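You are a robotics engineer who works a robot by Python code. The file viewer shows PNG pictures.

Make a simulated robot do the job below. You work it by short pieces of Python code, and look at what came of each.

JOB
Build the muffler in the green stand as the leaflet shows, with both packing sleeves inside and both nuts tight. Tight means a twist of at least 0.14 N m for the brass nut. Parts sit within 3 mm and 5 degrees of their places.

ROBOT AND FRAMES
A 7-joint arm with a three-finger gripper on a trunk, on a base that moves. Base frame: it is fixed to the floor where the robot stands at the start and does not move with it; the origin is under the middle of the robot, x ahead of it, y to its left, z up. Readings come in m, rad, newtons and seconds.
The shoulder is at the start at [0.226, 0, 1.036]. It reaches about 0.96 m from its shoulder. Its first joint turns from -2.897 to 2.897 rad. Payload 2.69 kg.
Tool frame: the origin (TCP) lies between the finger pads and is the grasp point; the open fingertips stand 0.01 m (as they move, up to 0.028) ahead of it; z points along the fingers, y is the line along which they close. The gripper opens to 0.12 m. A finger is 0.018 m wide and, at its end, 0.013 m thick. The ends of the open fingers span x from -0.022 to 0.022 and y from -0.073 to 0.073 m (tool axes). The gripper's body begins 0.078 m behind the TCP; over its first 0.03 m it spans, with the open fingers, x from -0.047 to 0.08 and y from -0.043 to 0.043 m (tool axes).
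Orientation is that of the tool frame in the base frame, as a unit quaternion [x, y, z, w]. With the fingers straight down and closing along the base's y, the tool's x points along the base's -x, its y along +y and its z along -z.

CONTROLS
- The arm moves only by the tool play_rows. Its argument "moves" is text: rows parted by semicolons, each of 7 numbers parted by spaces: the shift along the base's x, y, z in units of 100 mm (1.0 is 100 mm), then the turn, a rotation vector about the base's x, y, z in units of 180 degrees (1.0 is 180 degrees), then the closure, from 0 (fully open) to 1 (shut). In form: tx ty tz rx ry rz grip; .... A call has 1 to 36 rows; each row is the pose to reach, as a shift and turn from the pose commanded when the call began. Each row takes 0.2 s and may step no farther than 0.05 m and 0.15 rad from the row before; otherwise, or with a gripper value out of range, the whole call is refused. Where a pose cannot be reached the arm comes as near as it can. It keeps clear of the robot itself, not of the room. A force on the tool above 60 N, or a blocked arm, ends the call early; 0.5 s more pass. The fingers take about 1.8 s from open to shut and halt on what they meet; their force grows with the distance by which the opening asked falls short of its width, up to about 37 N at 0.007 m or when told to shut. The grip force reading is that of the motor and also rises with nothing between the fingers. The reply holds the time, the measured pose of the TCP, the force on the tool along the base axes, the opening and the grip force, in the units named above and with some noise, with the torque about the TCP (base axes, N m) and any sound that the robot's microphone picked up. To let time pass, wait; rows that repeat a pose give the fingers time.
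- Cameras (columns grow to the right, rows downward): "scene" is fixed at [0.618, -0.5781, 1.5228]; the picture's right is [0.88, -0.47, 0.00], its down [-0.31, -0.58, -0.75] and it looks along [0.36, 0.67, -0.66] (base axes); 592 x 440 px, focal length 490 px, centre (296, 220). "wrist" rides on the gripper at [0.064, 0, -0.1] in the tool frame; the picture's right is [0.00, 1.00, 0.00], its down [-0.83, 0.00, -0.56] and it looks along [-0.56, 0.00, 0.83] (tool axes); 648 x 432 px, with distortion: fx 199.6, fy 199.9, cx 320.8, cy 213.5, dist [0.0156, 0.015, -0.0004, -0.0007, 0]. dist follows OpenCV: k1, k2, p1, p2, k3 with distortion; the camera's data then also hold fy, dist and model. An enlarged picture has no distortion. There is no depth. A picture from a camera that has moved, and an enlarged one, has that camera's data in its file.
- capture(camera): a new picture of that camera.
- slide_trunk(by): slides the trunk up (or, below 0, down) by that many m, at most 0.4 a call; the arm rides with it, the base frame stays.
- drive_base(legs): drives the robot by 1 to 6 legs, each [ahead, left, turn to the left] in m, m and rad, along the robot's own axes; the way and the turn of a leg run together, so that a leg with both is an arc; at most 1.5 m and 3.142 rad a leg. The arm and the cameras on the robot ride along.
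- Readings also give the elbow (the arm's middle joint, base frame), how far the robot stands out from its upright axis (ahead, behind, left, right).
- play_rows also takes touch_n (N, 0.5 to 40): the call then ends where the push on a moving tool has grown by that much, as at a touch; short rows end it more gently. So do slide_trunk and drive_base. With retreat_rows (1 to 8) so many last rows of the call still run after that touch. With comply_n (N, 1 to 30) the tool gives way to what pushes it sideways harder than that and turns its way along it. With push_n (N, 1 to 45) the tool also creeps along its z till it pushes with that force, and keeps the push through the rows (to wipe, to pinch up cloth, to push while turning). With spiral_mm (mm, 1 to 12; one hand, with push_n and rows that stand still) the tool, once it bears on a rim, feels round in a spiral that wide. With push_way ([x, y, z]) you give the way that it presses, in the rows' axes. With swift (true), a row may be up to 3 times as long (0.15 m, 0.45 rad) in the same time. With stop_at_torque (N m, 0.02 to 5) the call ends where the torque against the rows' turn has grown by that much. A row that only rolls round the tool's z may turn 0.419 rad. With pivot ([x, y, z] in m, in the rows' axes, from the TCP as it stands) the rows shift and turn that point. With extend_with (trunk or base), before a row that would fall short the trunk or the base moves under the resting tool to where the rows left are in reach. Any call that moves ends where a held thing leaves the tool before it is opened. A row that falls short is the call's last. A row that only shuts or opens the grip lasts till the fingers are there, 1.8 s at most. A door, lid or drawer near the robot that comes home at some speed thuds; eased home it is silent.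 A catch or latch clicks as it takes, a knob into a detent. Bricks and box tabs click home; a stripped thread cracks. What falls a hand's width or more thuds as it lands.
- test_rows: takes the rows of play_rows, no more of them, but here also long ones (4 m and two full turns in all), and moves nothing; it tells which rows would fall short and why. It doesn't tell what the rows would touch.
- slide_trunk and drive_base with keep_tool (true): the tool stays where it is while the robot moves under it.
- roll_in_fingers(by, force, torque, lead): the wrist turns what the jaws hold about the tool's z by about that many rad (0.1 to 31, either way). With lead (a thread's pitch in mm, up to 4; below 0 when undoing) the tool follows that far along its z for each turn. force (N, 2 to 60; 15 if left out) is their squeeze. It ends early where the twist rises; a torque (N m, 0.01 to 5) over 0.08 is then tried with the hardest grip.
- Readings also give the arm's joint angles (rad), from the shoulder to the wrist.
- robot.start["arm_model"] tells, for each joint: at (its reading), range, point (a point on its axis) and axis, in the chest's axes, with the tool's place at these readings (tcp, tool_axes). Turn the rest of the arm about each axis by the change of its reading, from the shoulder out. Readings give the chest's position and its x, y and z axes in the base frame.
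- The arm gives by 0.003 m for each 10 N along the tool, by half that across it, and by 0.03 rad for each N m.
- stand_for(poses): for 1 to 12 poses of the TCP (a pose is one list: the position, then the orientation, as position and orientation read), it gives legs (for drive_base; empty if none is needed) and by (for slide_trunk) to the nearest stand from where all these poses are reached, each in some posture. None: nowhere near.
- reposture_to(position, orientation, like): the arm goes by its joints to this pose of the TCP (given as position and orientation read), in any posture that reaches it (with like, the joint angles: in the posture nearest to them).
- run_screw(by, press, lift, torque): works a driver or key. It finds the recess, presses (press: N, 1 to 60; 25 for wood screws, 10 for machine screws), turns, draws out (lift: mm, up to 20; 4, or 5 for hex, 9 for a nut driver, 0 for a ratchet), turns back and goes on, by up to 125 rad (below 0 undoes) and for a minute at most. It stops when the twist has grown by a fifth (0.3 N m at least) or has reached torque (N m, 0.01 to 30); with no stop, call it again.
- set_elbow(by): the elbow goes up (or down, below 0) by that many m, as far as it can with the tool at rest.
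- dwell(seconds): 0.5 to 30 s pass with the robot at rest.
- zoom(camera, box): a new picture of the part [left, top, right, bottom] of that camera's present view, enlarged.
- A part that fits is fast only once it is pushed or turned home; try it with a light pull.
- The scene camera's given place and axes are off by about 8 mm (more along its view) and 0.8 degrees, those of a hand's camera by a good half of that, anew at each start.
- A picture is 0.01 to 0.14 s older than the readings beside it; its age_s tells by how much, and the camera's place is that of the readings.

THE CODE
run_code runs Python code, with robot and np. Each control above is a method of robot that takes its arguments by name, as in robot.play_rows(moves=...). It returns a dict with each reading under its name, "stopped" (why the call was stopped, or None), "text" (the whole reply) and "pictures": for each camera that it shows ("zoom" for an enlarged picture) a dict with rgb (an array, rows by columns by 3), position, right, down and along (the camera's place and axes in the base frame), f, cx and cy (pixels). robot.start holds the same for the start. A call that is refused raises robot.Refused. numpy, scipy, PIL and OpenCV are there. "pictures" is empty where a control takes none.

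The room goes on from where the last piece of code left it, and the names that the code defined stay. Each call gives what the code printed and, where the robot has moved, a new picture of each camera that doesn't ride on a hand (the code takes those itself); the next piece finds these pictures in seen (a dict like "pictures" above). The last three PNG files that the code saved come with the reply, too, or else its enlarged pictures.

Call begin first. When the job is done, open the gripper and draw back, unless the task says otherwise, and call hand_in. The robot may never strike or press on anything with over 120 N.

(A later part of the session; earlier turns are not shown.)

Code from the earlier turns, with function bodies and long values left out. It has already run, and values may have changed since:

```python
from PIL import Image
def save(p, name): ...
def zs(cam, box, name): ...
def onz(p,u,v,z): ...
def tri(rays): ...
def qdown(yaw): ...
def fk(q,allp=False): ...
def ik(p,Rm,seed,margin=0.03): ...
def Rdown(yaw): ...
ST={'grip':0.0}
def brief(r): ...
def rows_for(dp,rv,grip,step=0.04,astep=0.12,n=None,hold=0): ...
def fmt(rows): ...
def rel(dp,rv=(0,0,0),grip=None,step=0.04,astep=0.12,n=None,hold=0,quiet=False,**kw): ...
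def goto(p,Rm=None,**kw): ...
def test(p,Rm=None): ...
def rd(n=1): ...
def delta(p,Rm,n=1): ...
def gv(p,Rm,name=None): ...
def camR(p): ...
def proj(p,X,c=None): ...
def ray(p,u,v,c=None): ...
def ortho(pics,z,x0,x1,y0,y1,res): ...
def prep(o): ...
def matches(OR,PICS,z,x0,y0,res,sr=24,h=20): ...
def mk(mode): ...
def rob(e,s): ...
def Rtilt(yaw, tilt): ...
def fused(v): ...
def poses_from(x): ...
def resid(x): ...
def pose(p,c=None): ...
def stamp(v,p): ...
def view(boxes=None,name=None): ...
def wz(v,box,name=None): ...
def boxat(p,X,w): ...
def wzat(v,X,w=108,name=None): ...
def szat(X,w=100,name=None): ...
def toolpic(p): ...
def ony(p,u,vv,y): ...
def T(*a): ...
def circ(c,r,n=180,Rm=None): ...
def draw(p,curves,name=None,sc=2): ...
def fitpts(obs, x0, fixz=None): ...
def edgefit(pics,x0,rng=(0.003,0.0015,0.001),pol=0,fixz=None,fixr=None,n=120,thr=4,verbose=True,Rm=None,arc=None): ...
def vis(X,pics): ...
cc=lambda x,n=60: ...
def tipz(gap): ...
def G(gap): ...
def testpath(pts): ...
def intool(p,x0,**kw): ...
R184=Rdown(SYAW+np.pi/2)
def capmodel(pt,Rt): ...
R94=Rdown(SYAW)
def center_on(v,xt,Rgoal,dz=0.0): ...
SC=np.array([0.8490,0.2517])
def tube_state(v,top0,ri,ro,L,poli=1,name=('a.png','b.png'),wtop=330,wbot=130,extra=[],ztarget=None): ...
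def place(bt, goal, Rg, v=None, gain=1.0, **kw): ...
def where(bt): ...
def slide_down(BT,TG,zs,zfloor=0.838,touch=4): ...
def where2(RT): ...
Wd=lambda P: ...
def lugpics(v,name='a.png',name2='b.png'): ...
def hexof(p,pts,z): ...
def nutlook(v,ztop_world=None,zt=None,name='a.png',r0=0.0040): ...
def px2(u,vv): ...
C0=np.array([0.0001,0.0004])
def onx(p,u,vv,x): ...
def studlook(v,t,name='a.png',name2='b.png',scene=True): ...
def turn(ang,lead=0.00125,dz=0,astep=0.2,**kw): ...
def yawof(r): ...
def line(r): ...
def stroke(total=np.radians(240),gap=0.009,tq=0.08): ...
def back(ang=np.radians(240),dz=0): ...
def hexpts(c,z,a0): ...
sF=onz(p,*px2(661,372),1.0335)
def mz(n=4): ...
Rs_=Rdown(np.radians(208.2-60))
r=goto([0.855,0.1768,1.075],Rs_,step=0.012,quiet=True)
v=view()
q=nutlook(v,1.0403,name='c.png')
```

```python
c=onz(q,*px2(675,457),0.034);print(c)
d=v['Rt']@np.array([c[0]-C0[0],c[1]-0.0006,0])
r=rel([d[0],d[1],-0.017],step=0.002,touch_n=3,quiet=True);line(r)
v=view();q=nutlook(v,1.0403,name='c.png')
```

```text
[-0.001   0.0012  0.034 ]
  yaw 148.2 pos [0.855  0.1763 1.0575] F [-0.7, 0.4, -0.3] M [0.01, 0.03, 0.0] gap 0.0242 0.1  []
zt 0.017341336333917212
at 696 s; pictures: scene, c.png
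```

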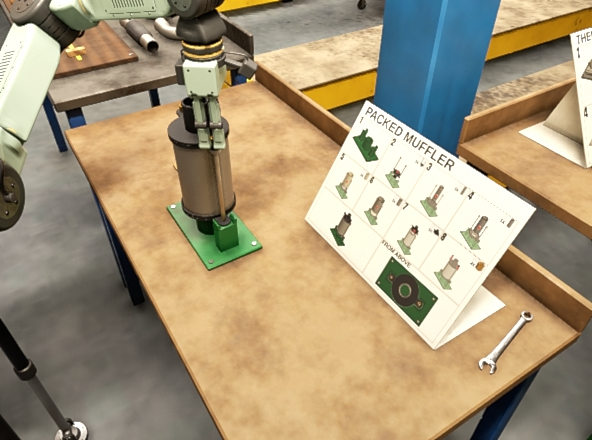

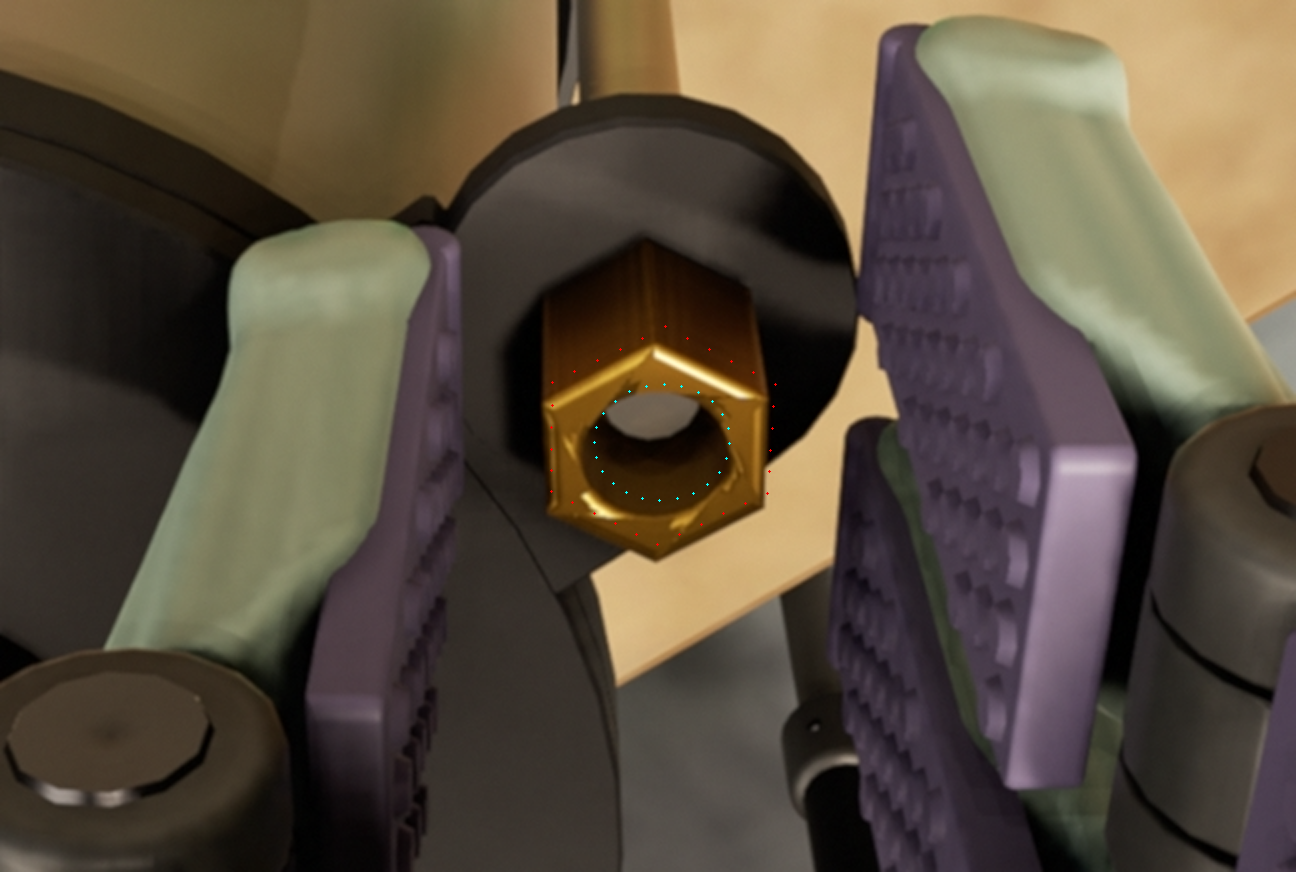

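```python
d=v['Rt']@np.array([-0.0007,-0.0005,0]);rel([d[0],d[1],0],n=1,hold=1,quiet=True)
for k in range(3):
    st=stroke(np.pi,gap=0.0075)
    if st: break
    back(np.pi)
print(k,st)
v=view();q=nutlook(v,zt=0.0165,name='b.png')
```

```text
yaw 148.2 pos [0.8545 0.1782 1.0562] F [0.78, 0.36, 0.01] M [-0.01, 0.0, 0.01] gap 0.0119 20.4  []
  yaw 57.7 pos [0.854  0.1772 1.0553] F [1.6, -2.8, 0.4] M [-0.02, 0.02, 0.0] gap 0.0119 20.1  []
  yaw -31.9 pos [0.8537 0.177  1.055 ] F [-1.1, -3.7, -0.3] M [0.06, -0.02, 0.01] gap 0.0119 19.5  []
  yaw 148.1 pos [0.8532 0.1767 1.0562] F [0.3, -0.2, -0.4] M [0.01, -0.02, 0.01] gap 0.0243 0.1  []
  yaw 148.1 pos [0.8548 0.178  1.0554] F [-0.25, -0.27, -0.1] M [0.03, 0.02, 0.01] gap 0.0128 19.0  []
  yaw 58.0 pos [0.8542 0.1777 1.0556] F [0.3, -0.9, -0.2] M [-0.01, -0.01, 0.02] gap 0.0122 21.7  []
  yaw -31.9 pos [0.854  0.1778 1.0561] F [1.2, -5.2, -0.4] M [-0.03, -0.02, 0.05] gap 0.0122 20.6  []
  yaw 148.2 pos [0.8544 0.1781 1.0561] F [-0.4, 0.4, 0.6] M [0.0, 0.01, -0.01] gap 0.0244 0.1  []
  yaw 148.1 pos [0.8543 0.1777 1.056 ] F [-0.85, -1.65, -0.14] M [-0.08, 0.07, -0.03] gap 0.0119 20.4  []
t 726.1 stop: stopped in row 3: the torque grew by the amount asked; the commanded pose is now the measured one pos [0.854  0.1777 1.0559] q [ 0.949 -0.315  0.     0.   ] F [-0.5, -1.5, 0.2] M [-0.02, -0.04, -0.06] gap 0.0119 gf 19.0
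    ["joints allow a turn about the tool's z of: [3.491, -2.618]", 'stopped in row 3: the torque grew by the amount asked; the commanded pose is now the measured one']
  yaw 143.3 pos [0.854  0.1777 1.0559] F [-0.5, -1.5, 0.2] M [-0.02, -0.04, -0.06] gap 0.0119 19.0 STOP []
2 True
zt 0.0165
at 727 s; pictures: scene, b.png
```

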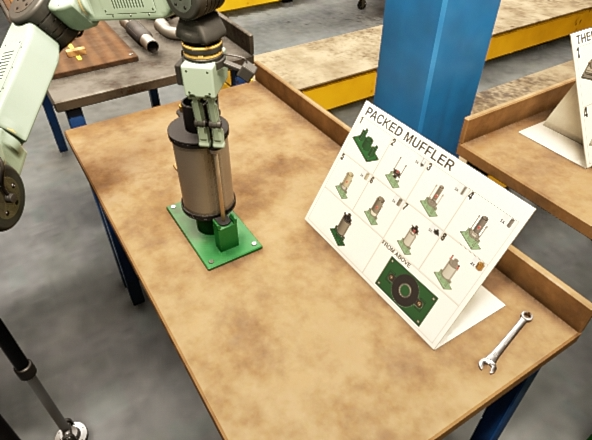

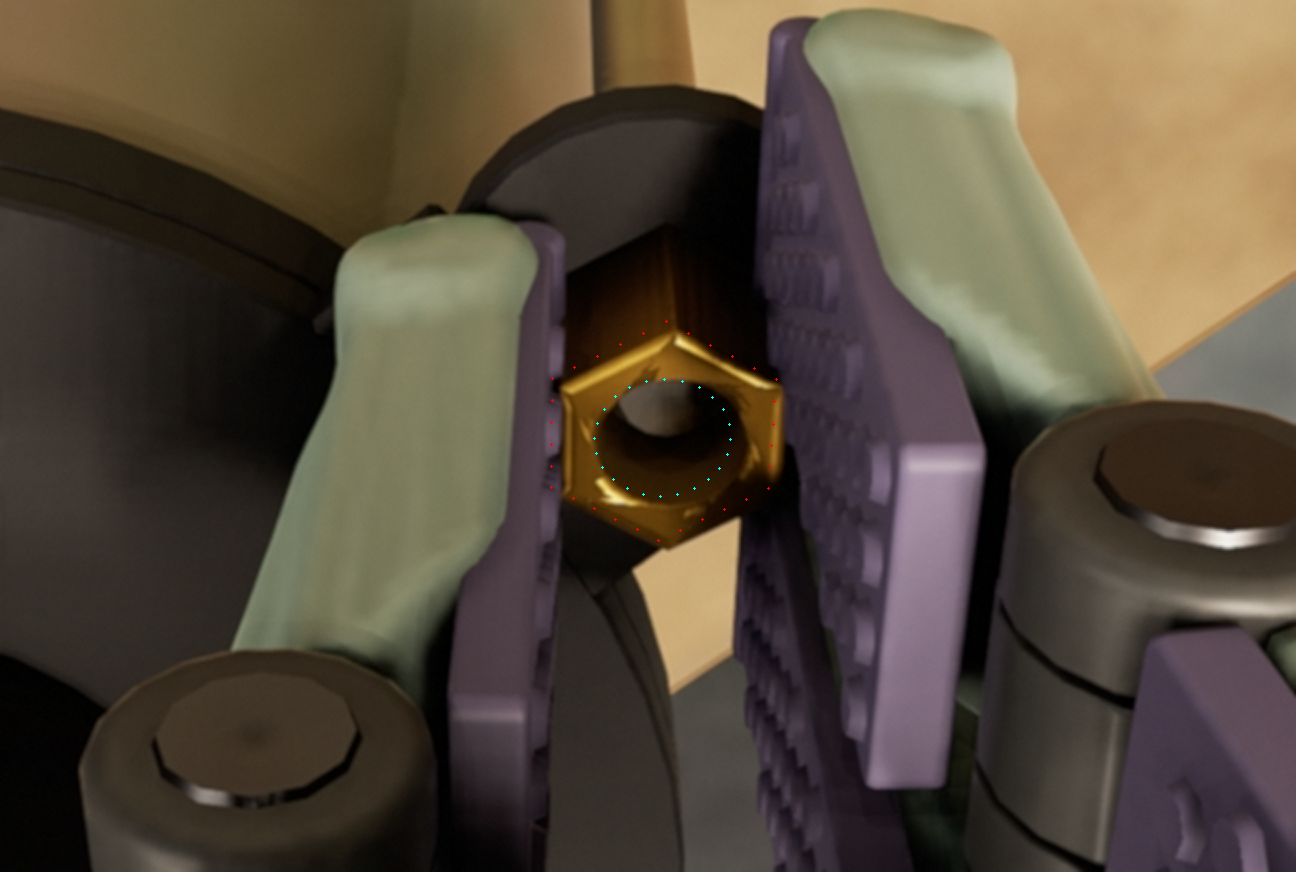

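```python
r=rel([0,0,0],grip=1.0,n=1,hold=2,quiet=True);mz(2)
hist=[]
for i in range(9):
    r=turn(0.17,astep=0.03,stop_at_torque=0.28,quiet=True);line(r);hist.append(r['moment'][2])
    if r['stopped'] or (len(hist)>1 and np.mean(hist[-2:])>0.225): break
v=view();q=nutlook(v,zt=0.0165,name='b.png')
```

```text
yaw 143.3 M [-0.055  0.     0.03 ] F [-0.1  0.   0. ] gap 0.0116 36.6 z 1.0559
  yaw 133.8 pos [0.8542 0.1777 1.0559] F [-2.0, -1.1, 0.6] M [0.02, 0.02, 0.13] gap 0.0116 36.8  []
  yaw 124.2 pos [0.8542 0.1776 1.0559] F [0.1, 0.2, 0.7] M [0.02, -0.02, 0.15] gap 0.0116 37.2  []
  yaw 114.7 pos [0.8541 0.1768 1.0545] F [0.6, 0.2, -0.5] M [-0.06, 0.01, 0.19] gap 0.0116 36.8  []
  yaw 104.7 pos [0.8542 0.1767 1.0545] F [-1.1, -0.4, -0.8] M [-0.03, 0.01, 0.07] gap 0.0116 36.5  []
  yaw 94.9 pos [0.8539 0.1765 1.0545] F [1.8, -1.9, -0.3] M [0.0, -0.12, 0.14] gap 0.0116 36.6  []
  yaw 85.2 pos [0.8539 0.1764 1.0545] F [1.2, -4.7, -3.3] M [-0.02, 0.0, 0.3] gap 0.0116 36.8  []
  yaw 75.8 pos [0.8538 0.1763 1.0545] F [2.0, -1.8, 0.8] M [0.02, -0.07, 0.36] gap 0.0121 36.9  []
zt 0.0165
at 740 s; pictures: scene, b.png
```

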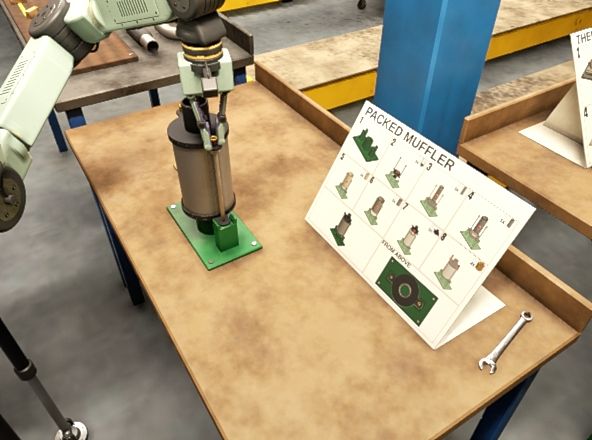

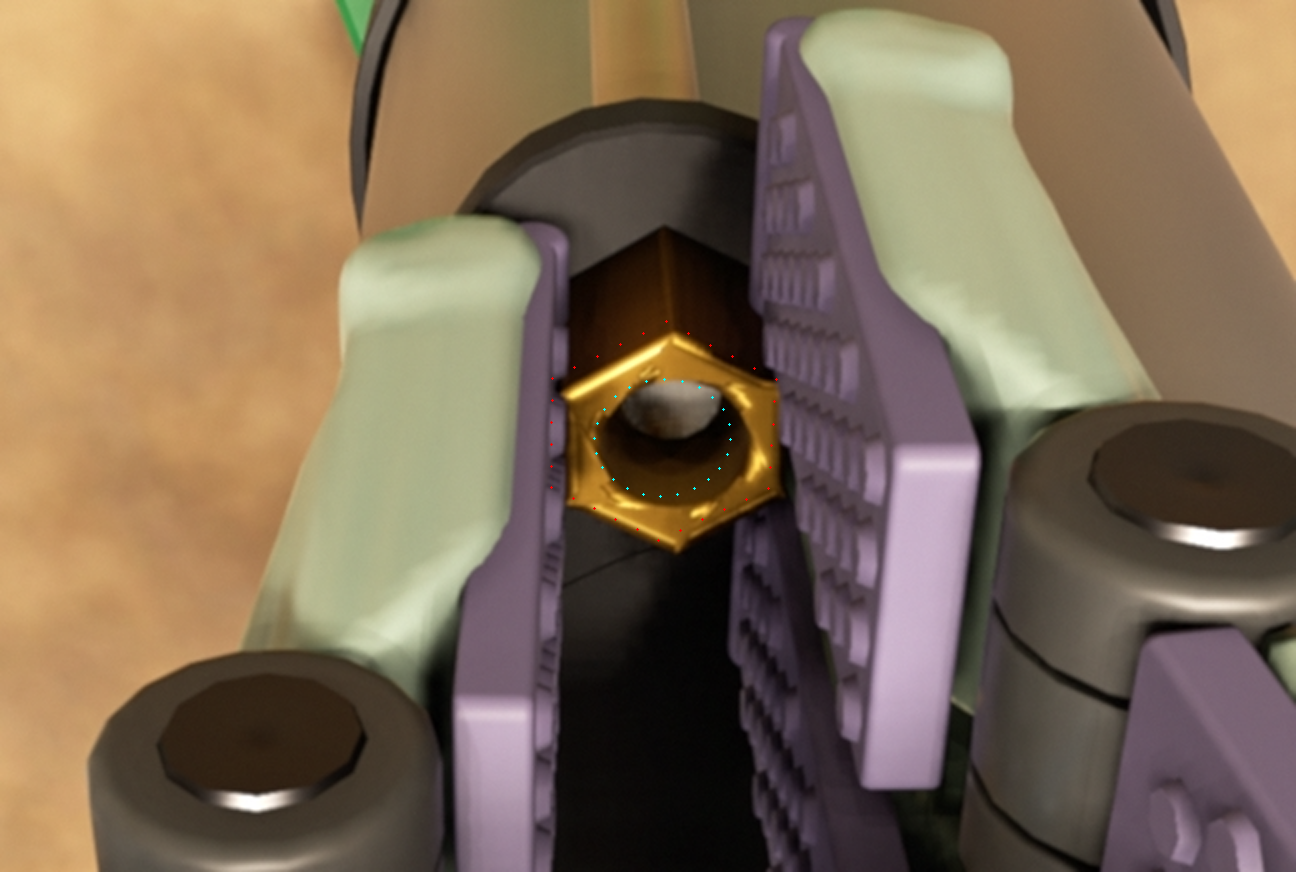

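```python
print(ST['r']['text'])
r=rel([0,0,0],grip=G(0.024),n=1,hold=1,quiet=True)
r=rel([0,0,0.068],step=0.02,quiet=True)
Rf=Rdown(np.radians(92))
r=goto([0.843,0.3252,1.122],Rf,step=0.02,quiet=True)
r=goto([0.843,0.3252,1.074],Rf,step=0.012,quiet=True)
r=goto([0.843,0.3252,1.057],Rf,step=0.002,touch_n=3,quiet=True);line(r)
v=view();q=nutlook(v,1.039,name='c.png')
```

```text
t: 739.8
position: [0.8538, 0.1763, 1.0545]
orientation: [-0.614, 0.789, -0.002, 0.0]
force: [2.0, -1.8, 0.8]
moment: [0.02, -0.07, 0.36]
finger_gap: 0.0121
grip_force: 36.9
joint angles: [-0.967, 1.943, 1.087, 1.888, 1.044, 1.871, 0.714]
elbow: [0.6729, 0.4669, 1.1645]
joints allow a turn about the tool's z of: [2.269, -3.84]
trunk travel left (down, up): [-0.598, 0.015]
robot x, y, heading: [0.2376, 0.2241, -0.011]
stands out: [0.67, 0.306, 0.318, 0.306]
chest position: [0.36, 0.2159, 1.0211]
chest axes: [[1.0, -0.0097, -0.0005], [0.0097, 1.0, 0.0001], [0.0005, -0.0002, 1.0]]
  yaw 92.1 pos [0.8432 0.325  1.0578] F [0.3, 0.4, 0.1] M [-0.03, 0.02, 0.02] gap 0.0242 0.0  []
zt 0.018454549302078016
at 751 s; pictures: scene, c.png
```

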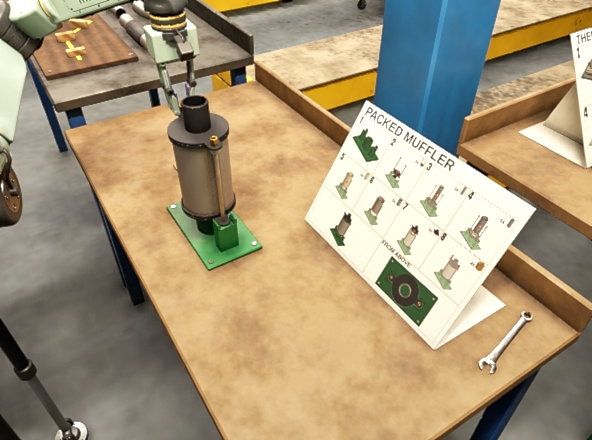

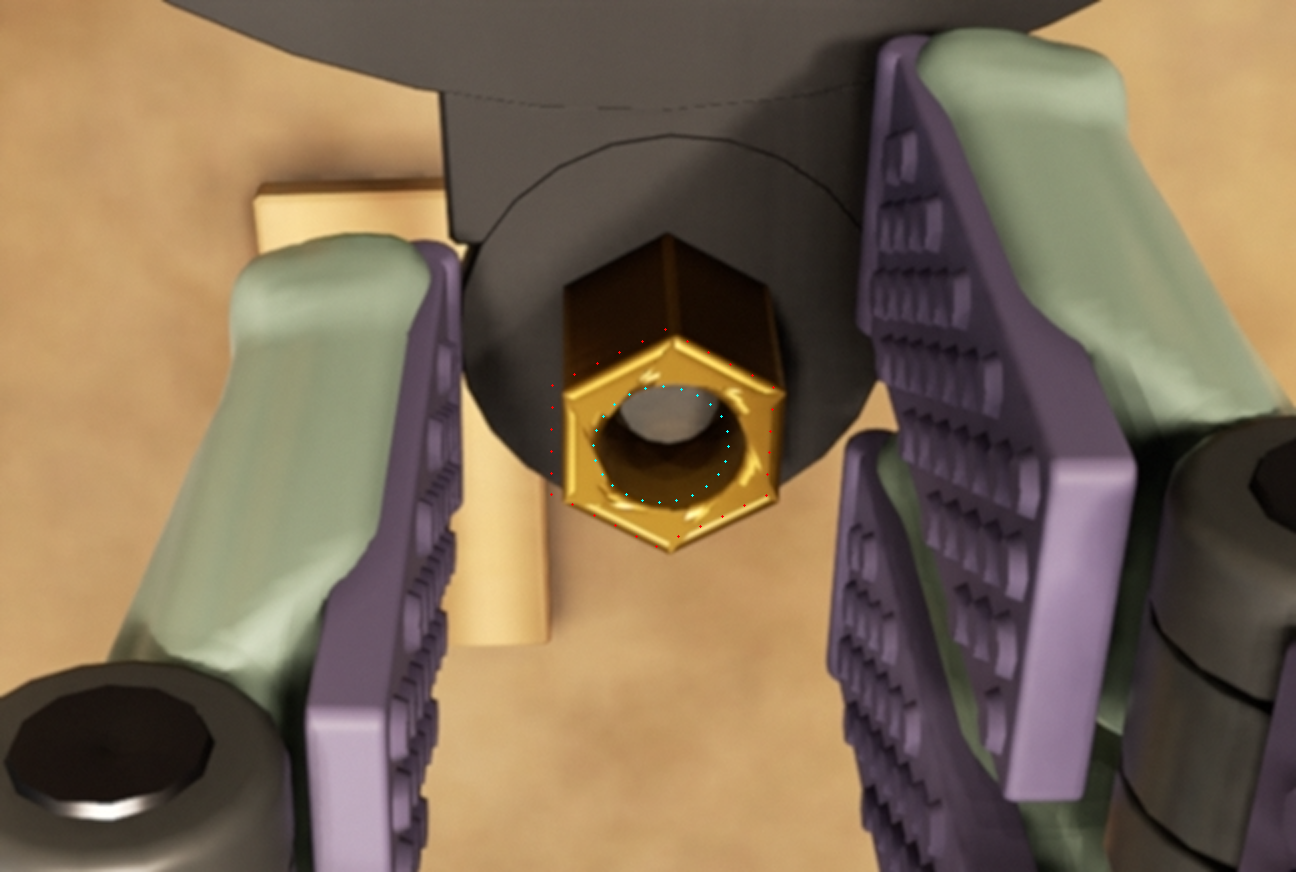

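```python
d=v['Rt']@np.array([-0.0003,0.0002,0]);rel([d[0],d[1],-0.001],n=1,hold=1,quiet=True)
r=rel([0,0,0],grip=G(0.009),n=1,hold=1,quiet=True)
r=rel([0,0,0],grip=1.0,n=1,hold=2,quiet=True);mz(2)
r=turn(0.15,astep=0.01,stop_at_torque=0.2,quiet=True);line(r)
r=rel([0,0,0],grip=G(0.024),n=1,hold=1,quiet=True);line(r)
r=rel([0,0,0.075],step=0.02,quiet=True)
r=goto([0.85,0.25,1.15],R94,step=0.02,quiet=True)
v1=view();f1=wzat(v1,[*SC,1.04],260,'a.png')
r=goto([0.80,0.25,1.14],R184,step=0.02,quiet=True)
v2=view();f2=wzat(v2,[*SC,1.04],260,'b.png')
```

```text
yaw 92.3 M [-0.025  0.04   0.015] F [1.  0.2 0. ] gap 0.0117 34.9 z 1.0561
t 757.0 stop: stopped in row 7: the torque grew by the amount asked; the commanded pose is now the measured one pos [0.8437 0.3262 1.0561] q [-0.703  0.711 -0.004  0.   ] F [1.1, -0.7, -0.1] M [-0.03, 0.06, 0.0] gap 0.0117 gf 33.7
    ["joints allow a turn about the tool's z of: [2.094, -0.524]", 'stopped in row 7: the torque grew by the amount asked; the commanded pose is now the measured one']
  yaw 89.4 pos [0.8437 0.3262 1.0561] F [1.1, -0.7, -0.1] M [-0.03, 0.06, 0.0] gap 0.0117 33.7 STOP []
  yaw 89.4 pos [0.8437 0.3262 1.0561] F [0.44, 0.09, 0.04] M [0.01, 0.0, -0.02] gap 0.0241 0.1  []
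at 766 s; pictures: scene, a.png, b.png
```

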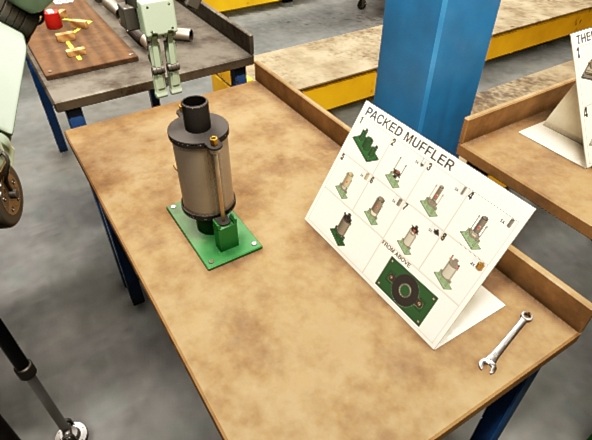

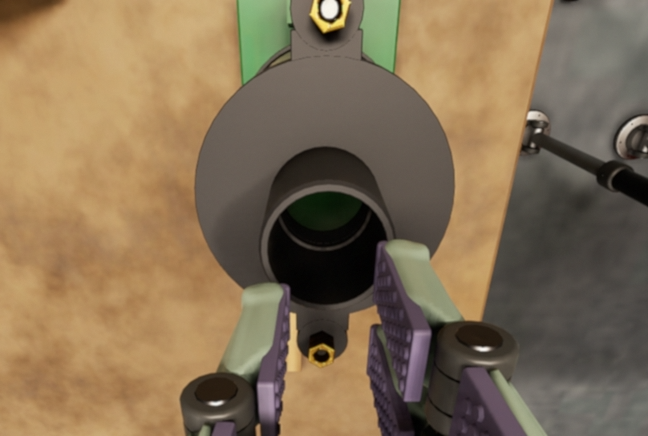

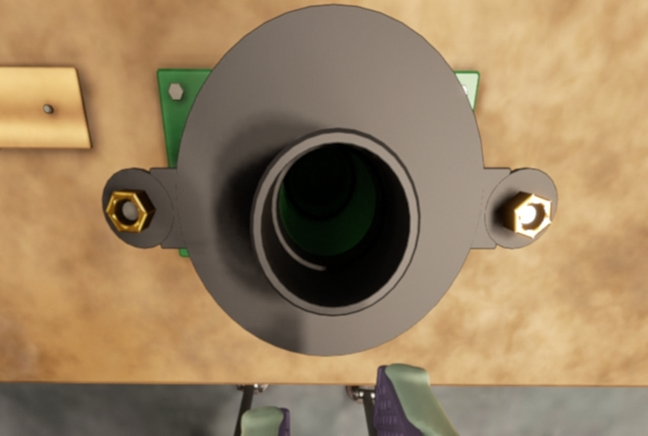

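```python
ps=szat([*SC,1.035],100)
print('top cap disc');edgefit([f1,f2,ps],[*SC,1.025,0.0586],(0.002,0.001))
print('pipe top');edgefit([f1,f2,ps],[*SC,1.080,0.022],(0.002,0.001),pol=1)
print('nuts');T((f1,321,355),(f2,129,211));T((f1,330,13),(f2,531,215))
r=goto([0.74,0.12,1.13],Rdown(np.radians(120)),grip=0.0,step=0.025,quiet=True)
r=goto([0.74,-0.05,1.12],R94,step=0.025);
robot.dwell(seconds=2)
zs('scene',[140,85,280,280],'a.png');szat([*SC,0.85],90,'b.png');szat([*SC,1.035],80,'c.png');
```

```text
top cap disc
[0.8489 0.2501 1.0253 0.0587] n 268 med 0.18
pipe top
[0.8489 0.2504 1.0806 0.0219] n 345 med 0.18
nuts
[0.844  0.3221 1.0419] [0.2 0.2]
[0.8545 0.1785 1.0421] [0.5 0.5]
t 771.1 stop: None pos [ 0.7388 -0.0513  1.1192] q [ 0.733 -0.681 -0.002  0.003] F [-0.7, 0.0, 0.2] M [-0.01, -0.03, -0.01] gap 0.1195 gf 0.0
    ["joints allow a turn about the tool's z of: [3.142, -2.793]"]
at 773 s; pictures: scene, a.png, b.png, c.png
```

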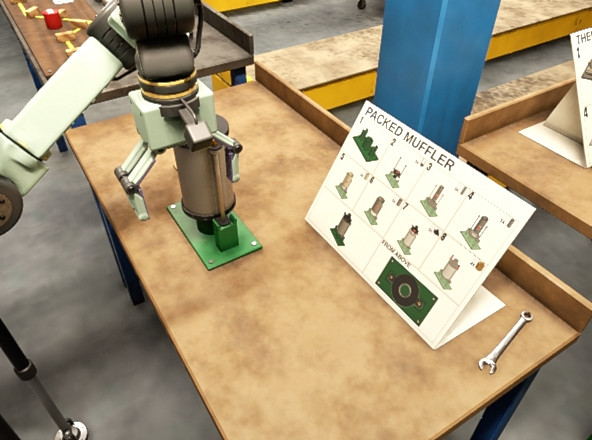

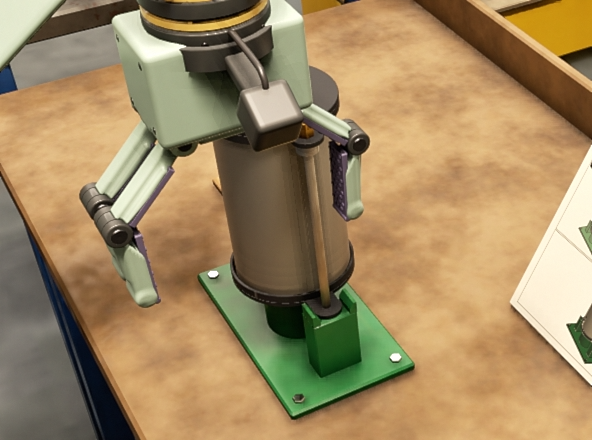

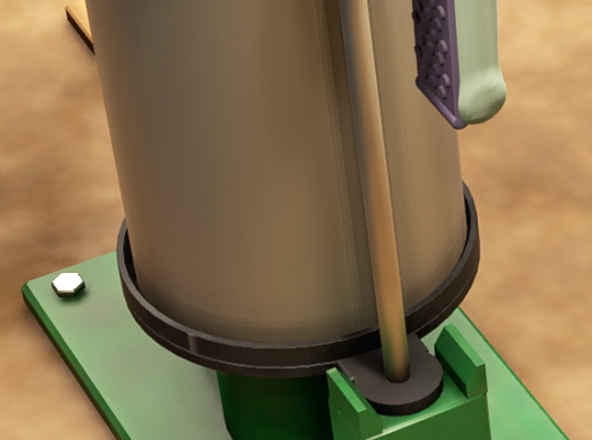

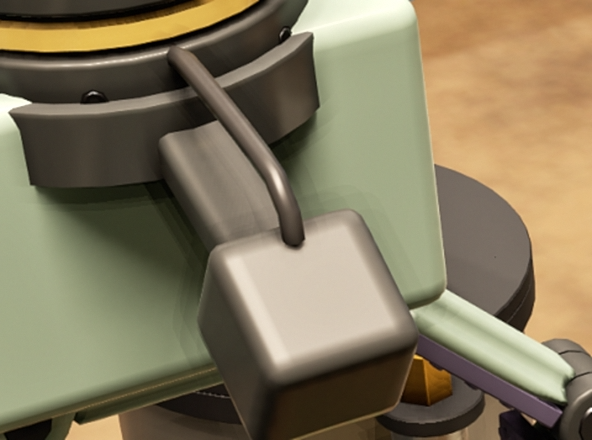

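```python
r=robot.drive_base(legs=[[-0.15,0,0]]);brief(r)
zs('scene',[140,85,280,280],'a.png');pz=szat([*SC,1.035],80,'b.png');pn=szat([0.8545,0.177,1.03],40)
Image.fromarray(pn['rgb']).resize((1184,880),Image.BICUBIC).save('c.png')
```

```text
t 774.7 stop: None pos [ 0.5894 -0.0523  1.1194] q [ 0.732 -0.681  0.001  0.001] F [-0.5, -0.2, -0.4] M [0.01, -0.01, -0.04] gap 0.1195 gf 0.0
at 775 s; pictures: scene, a.png, b.png, c.png
```

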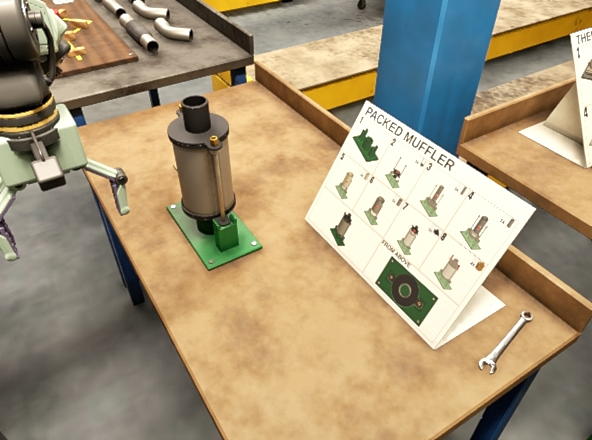

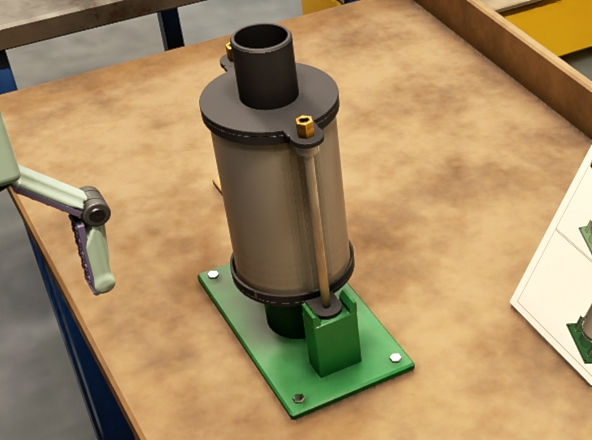

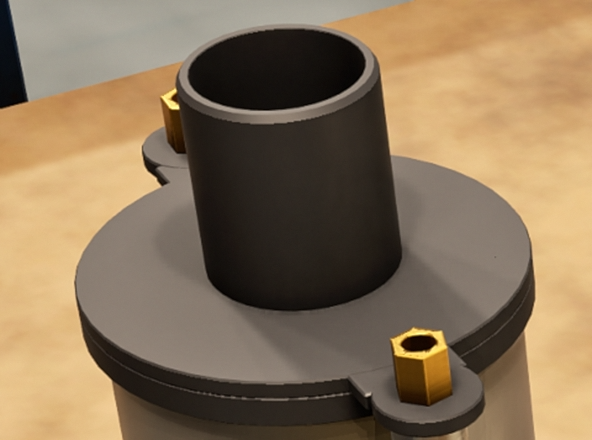

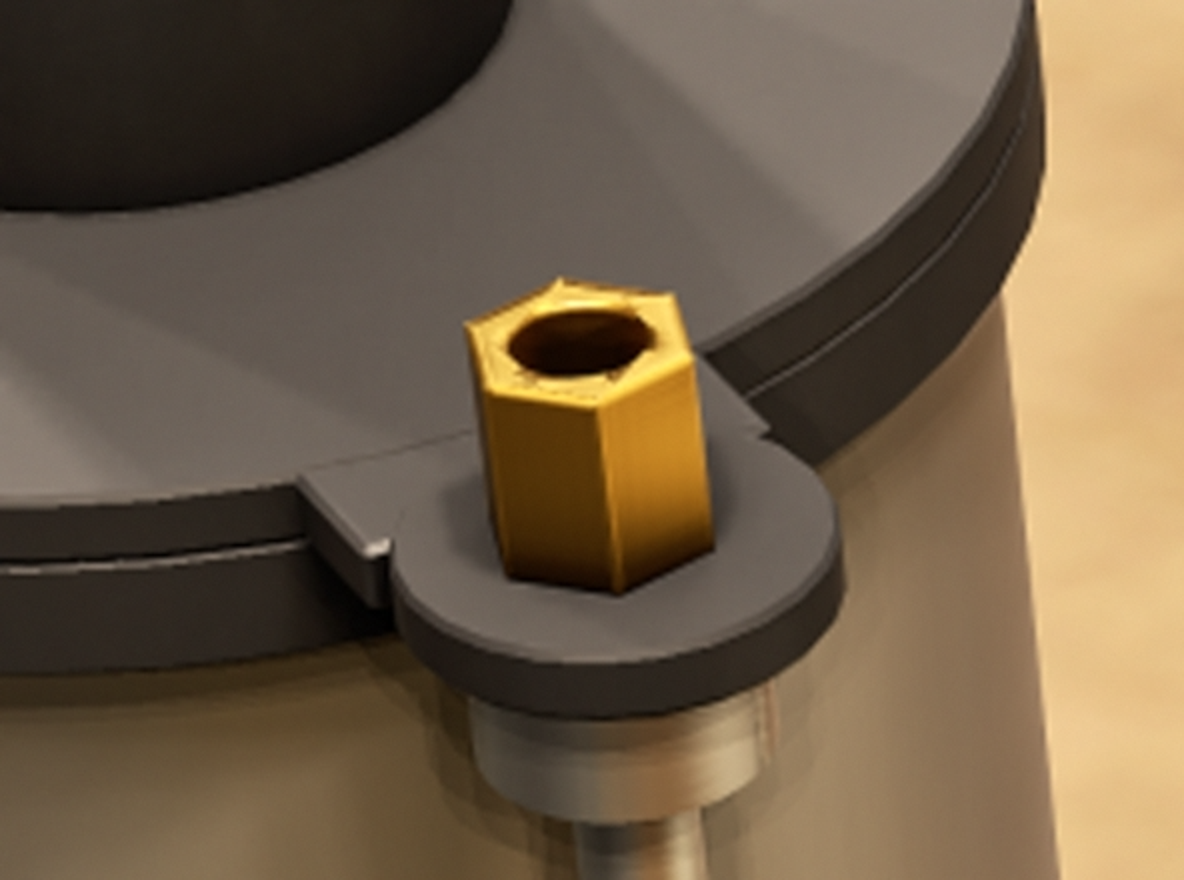

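Request:
hand_in()

```text
Handed in.
```

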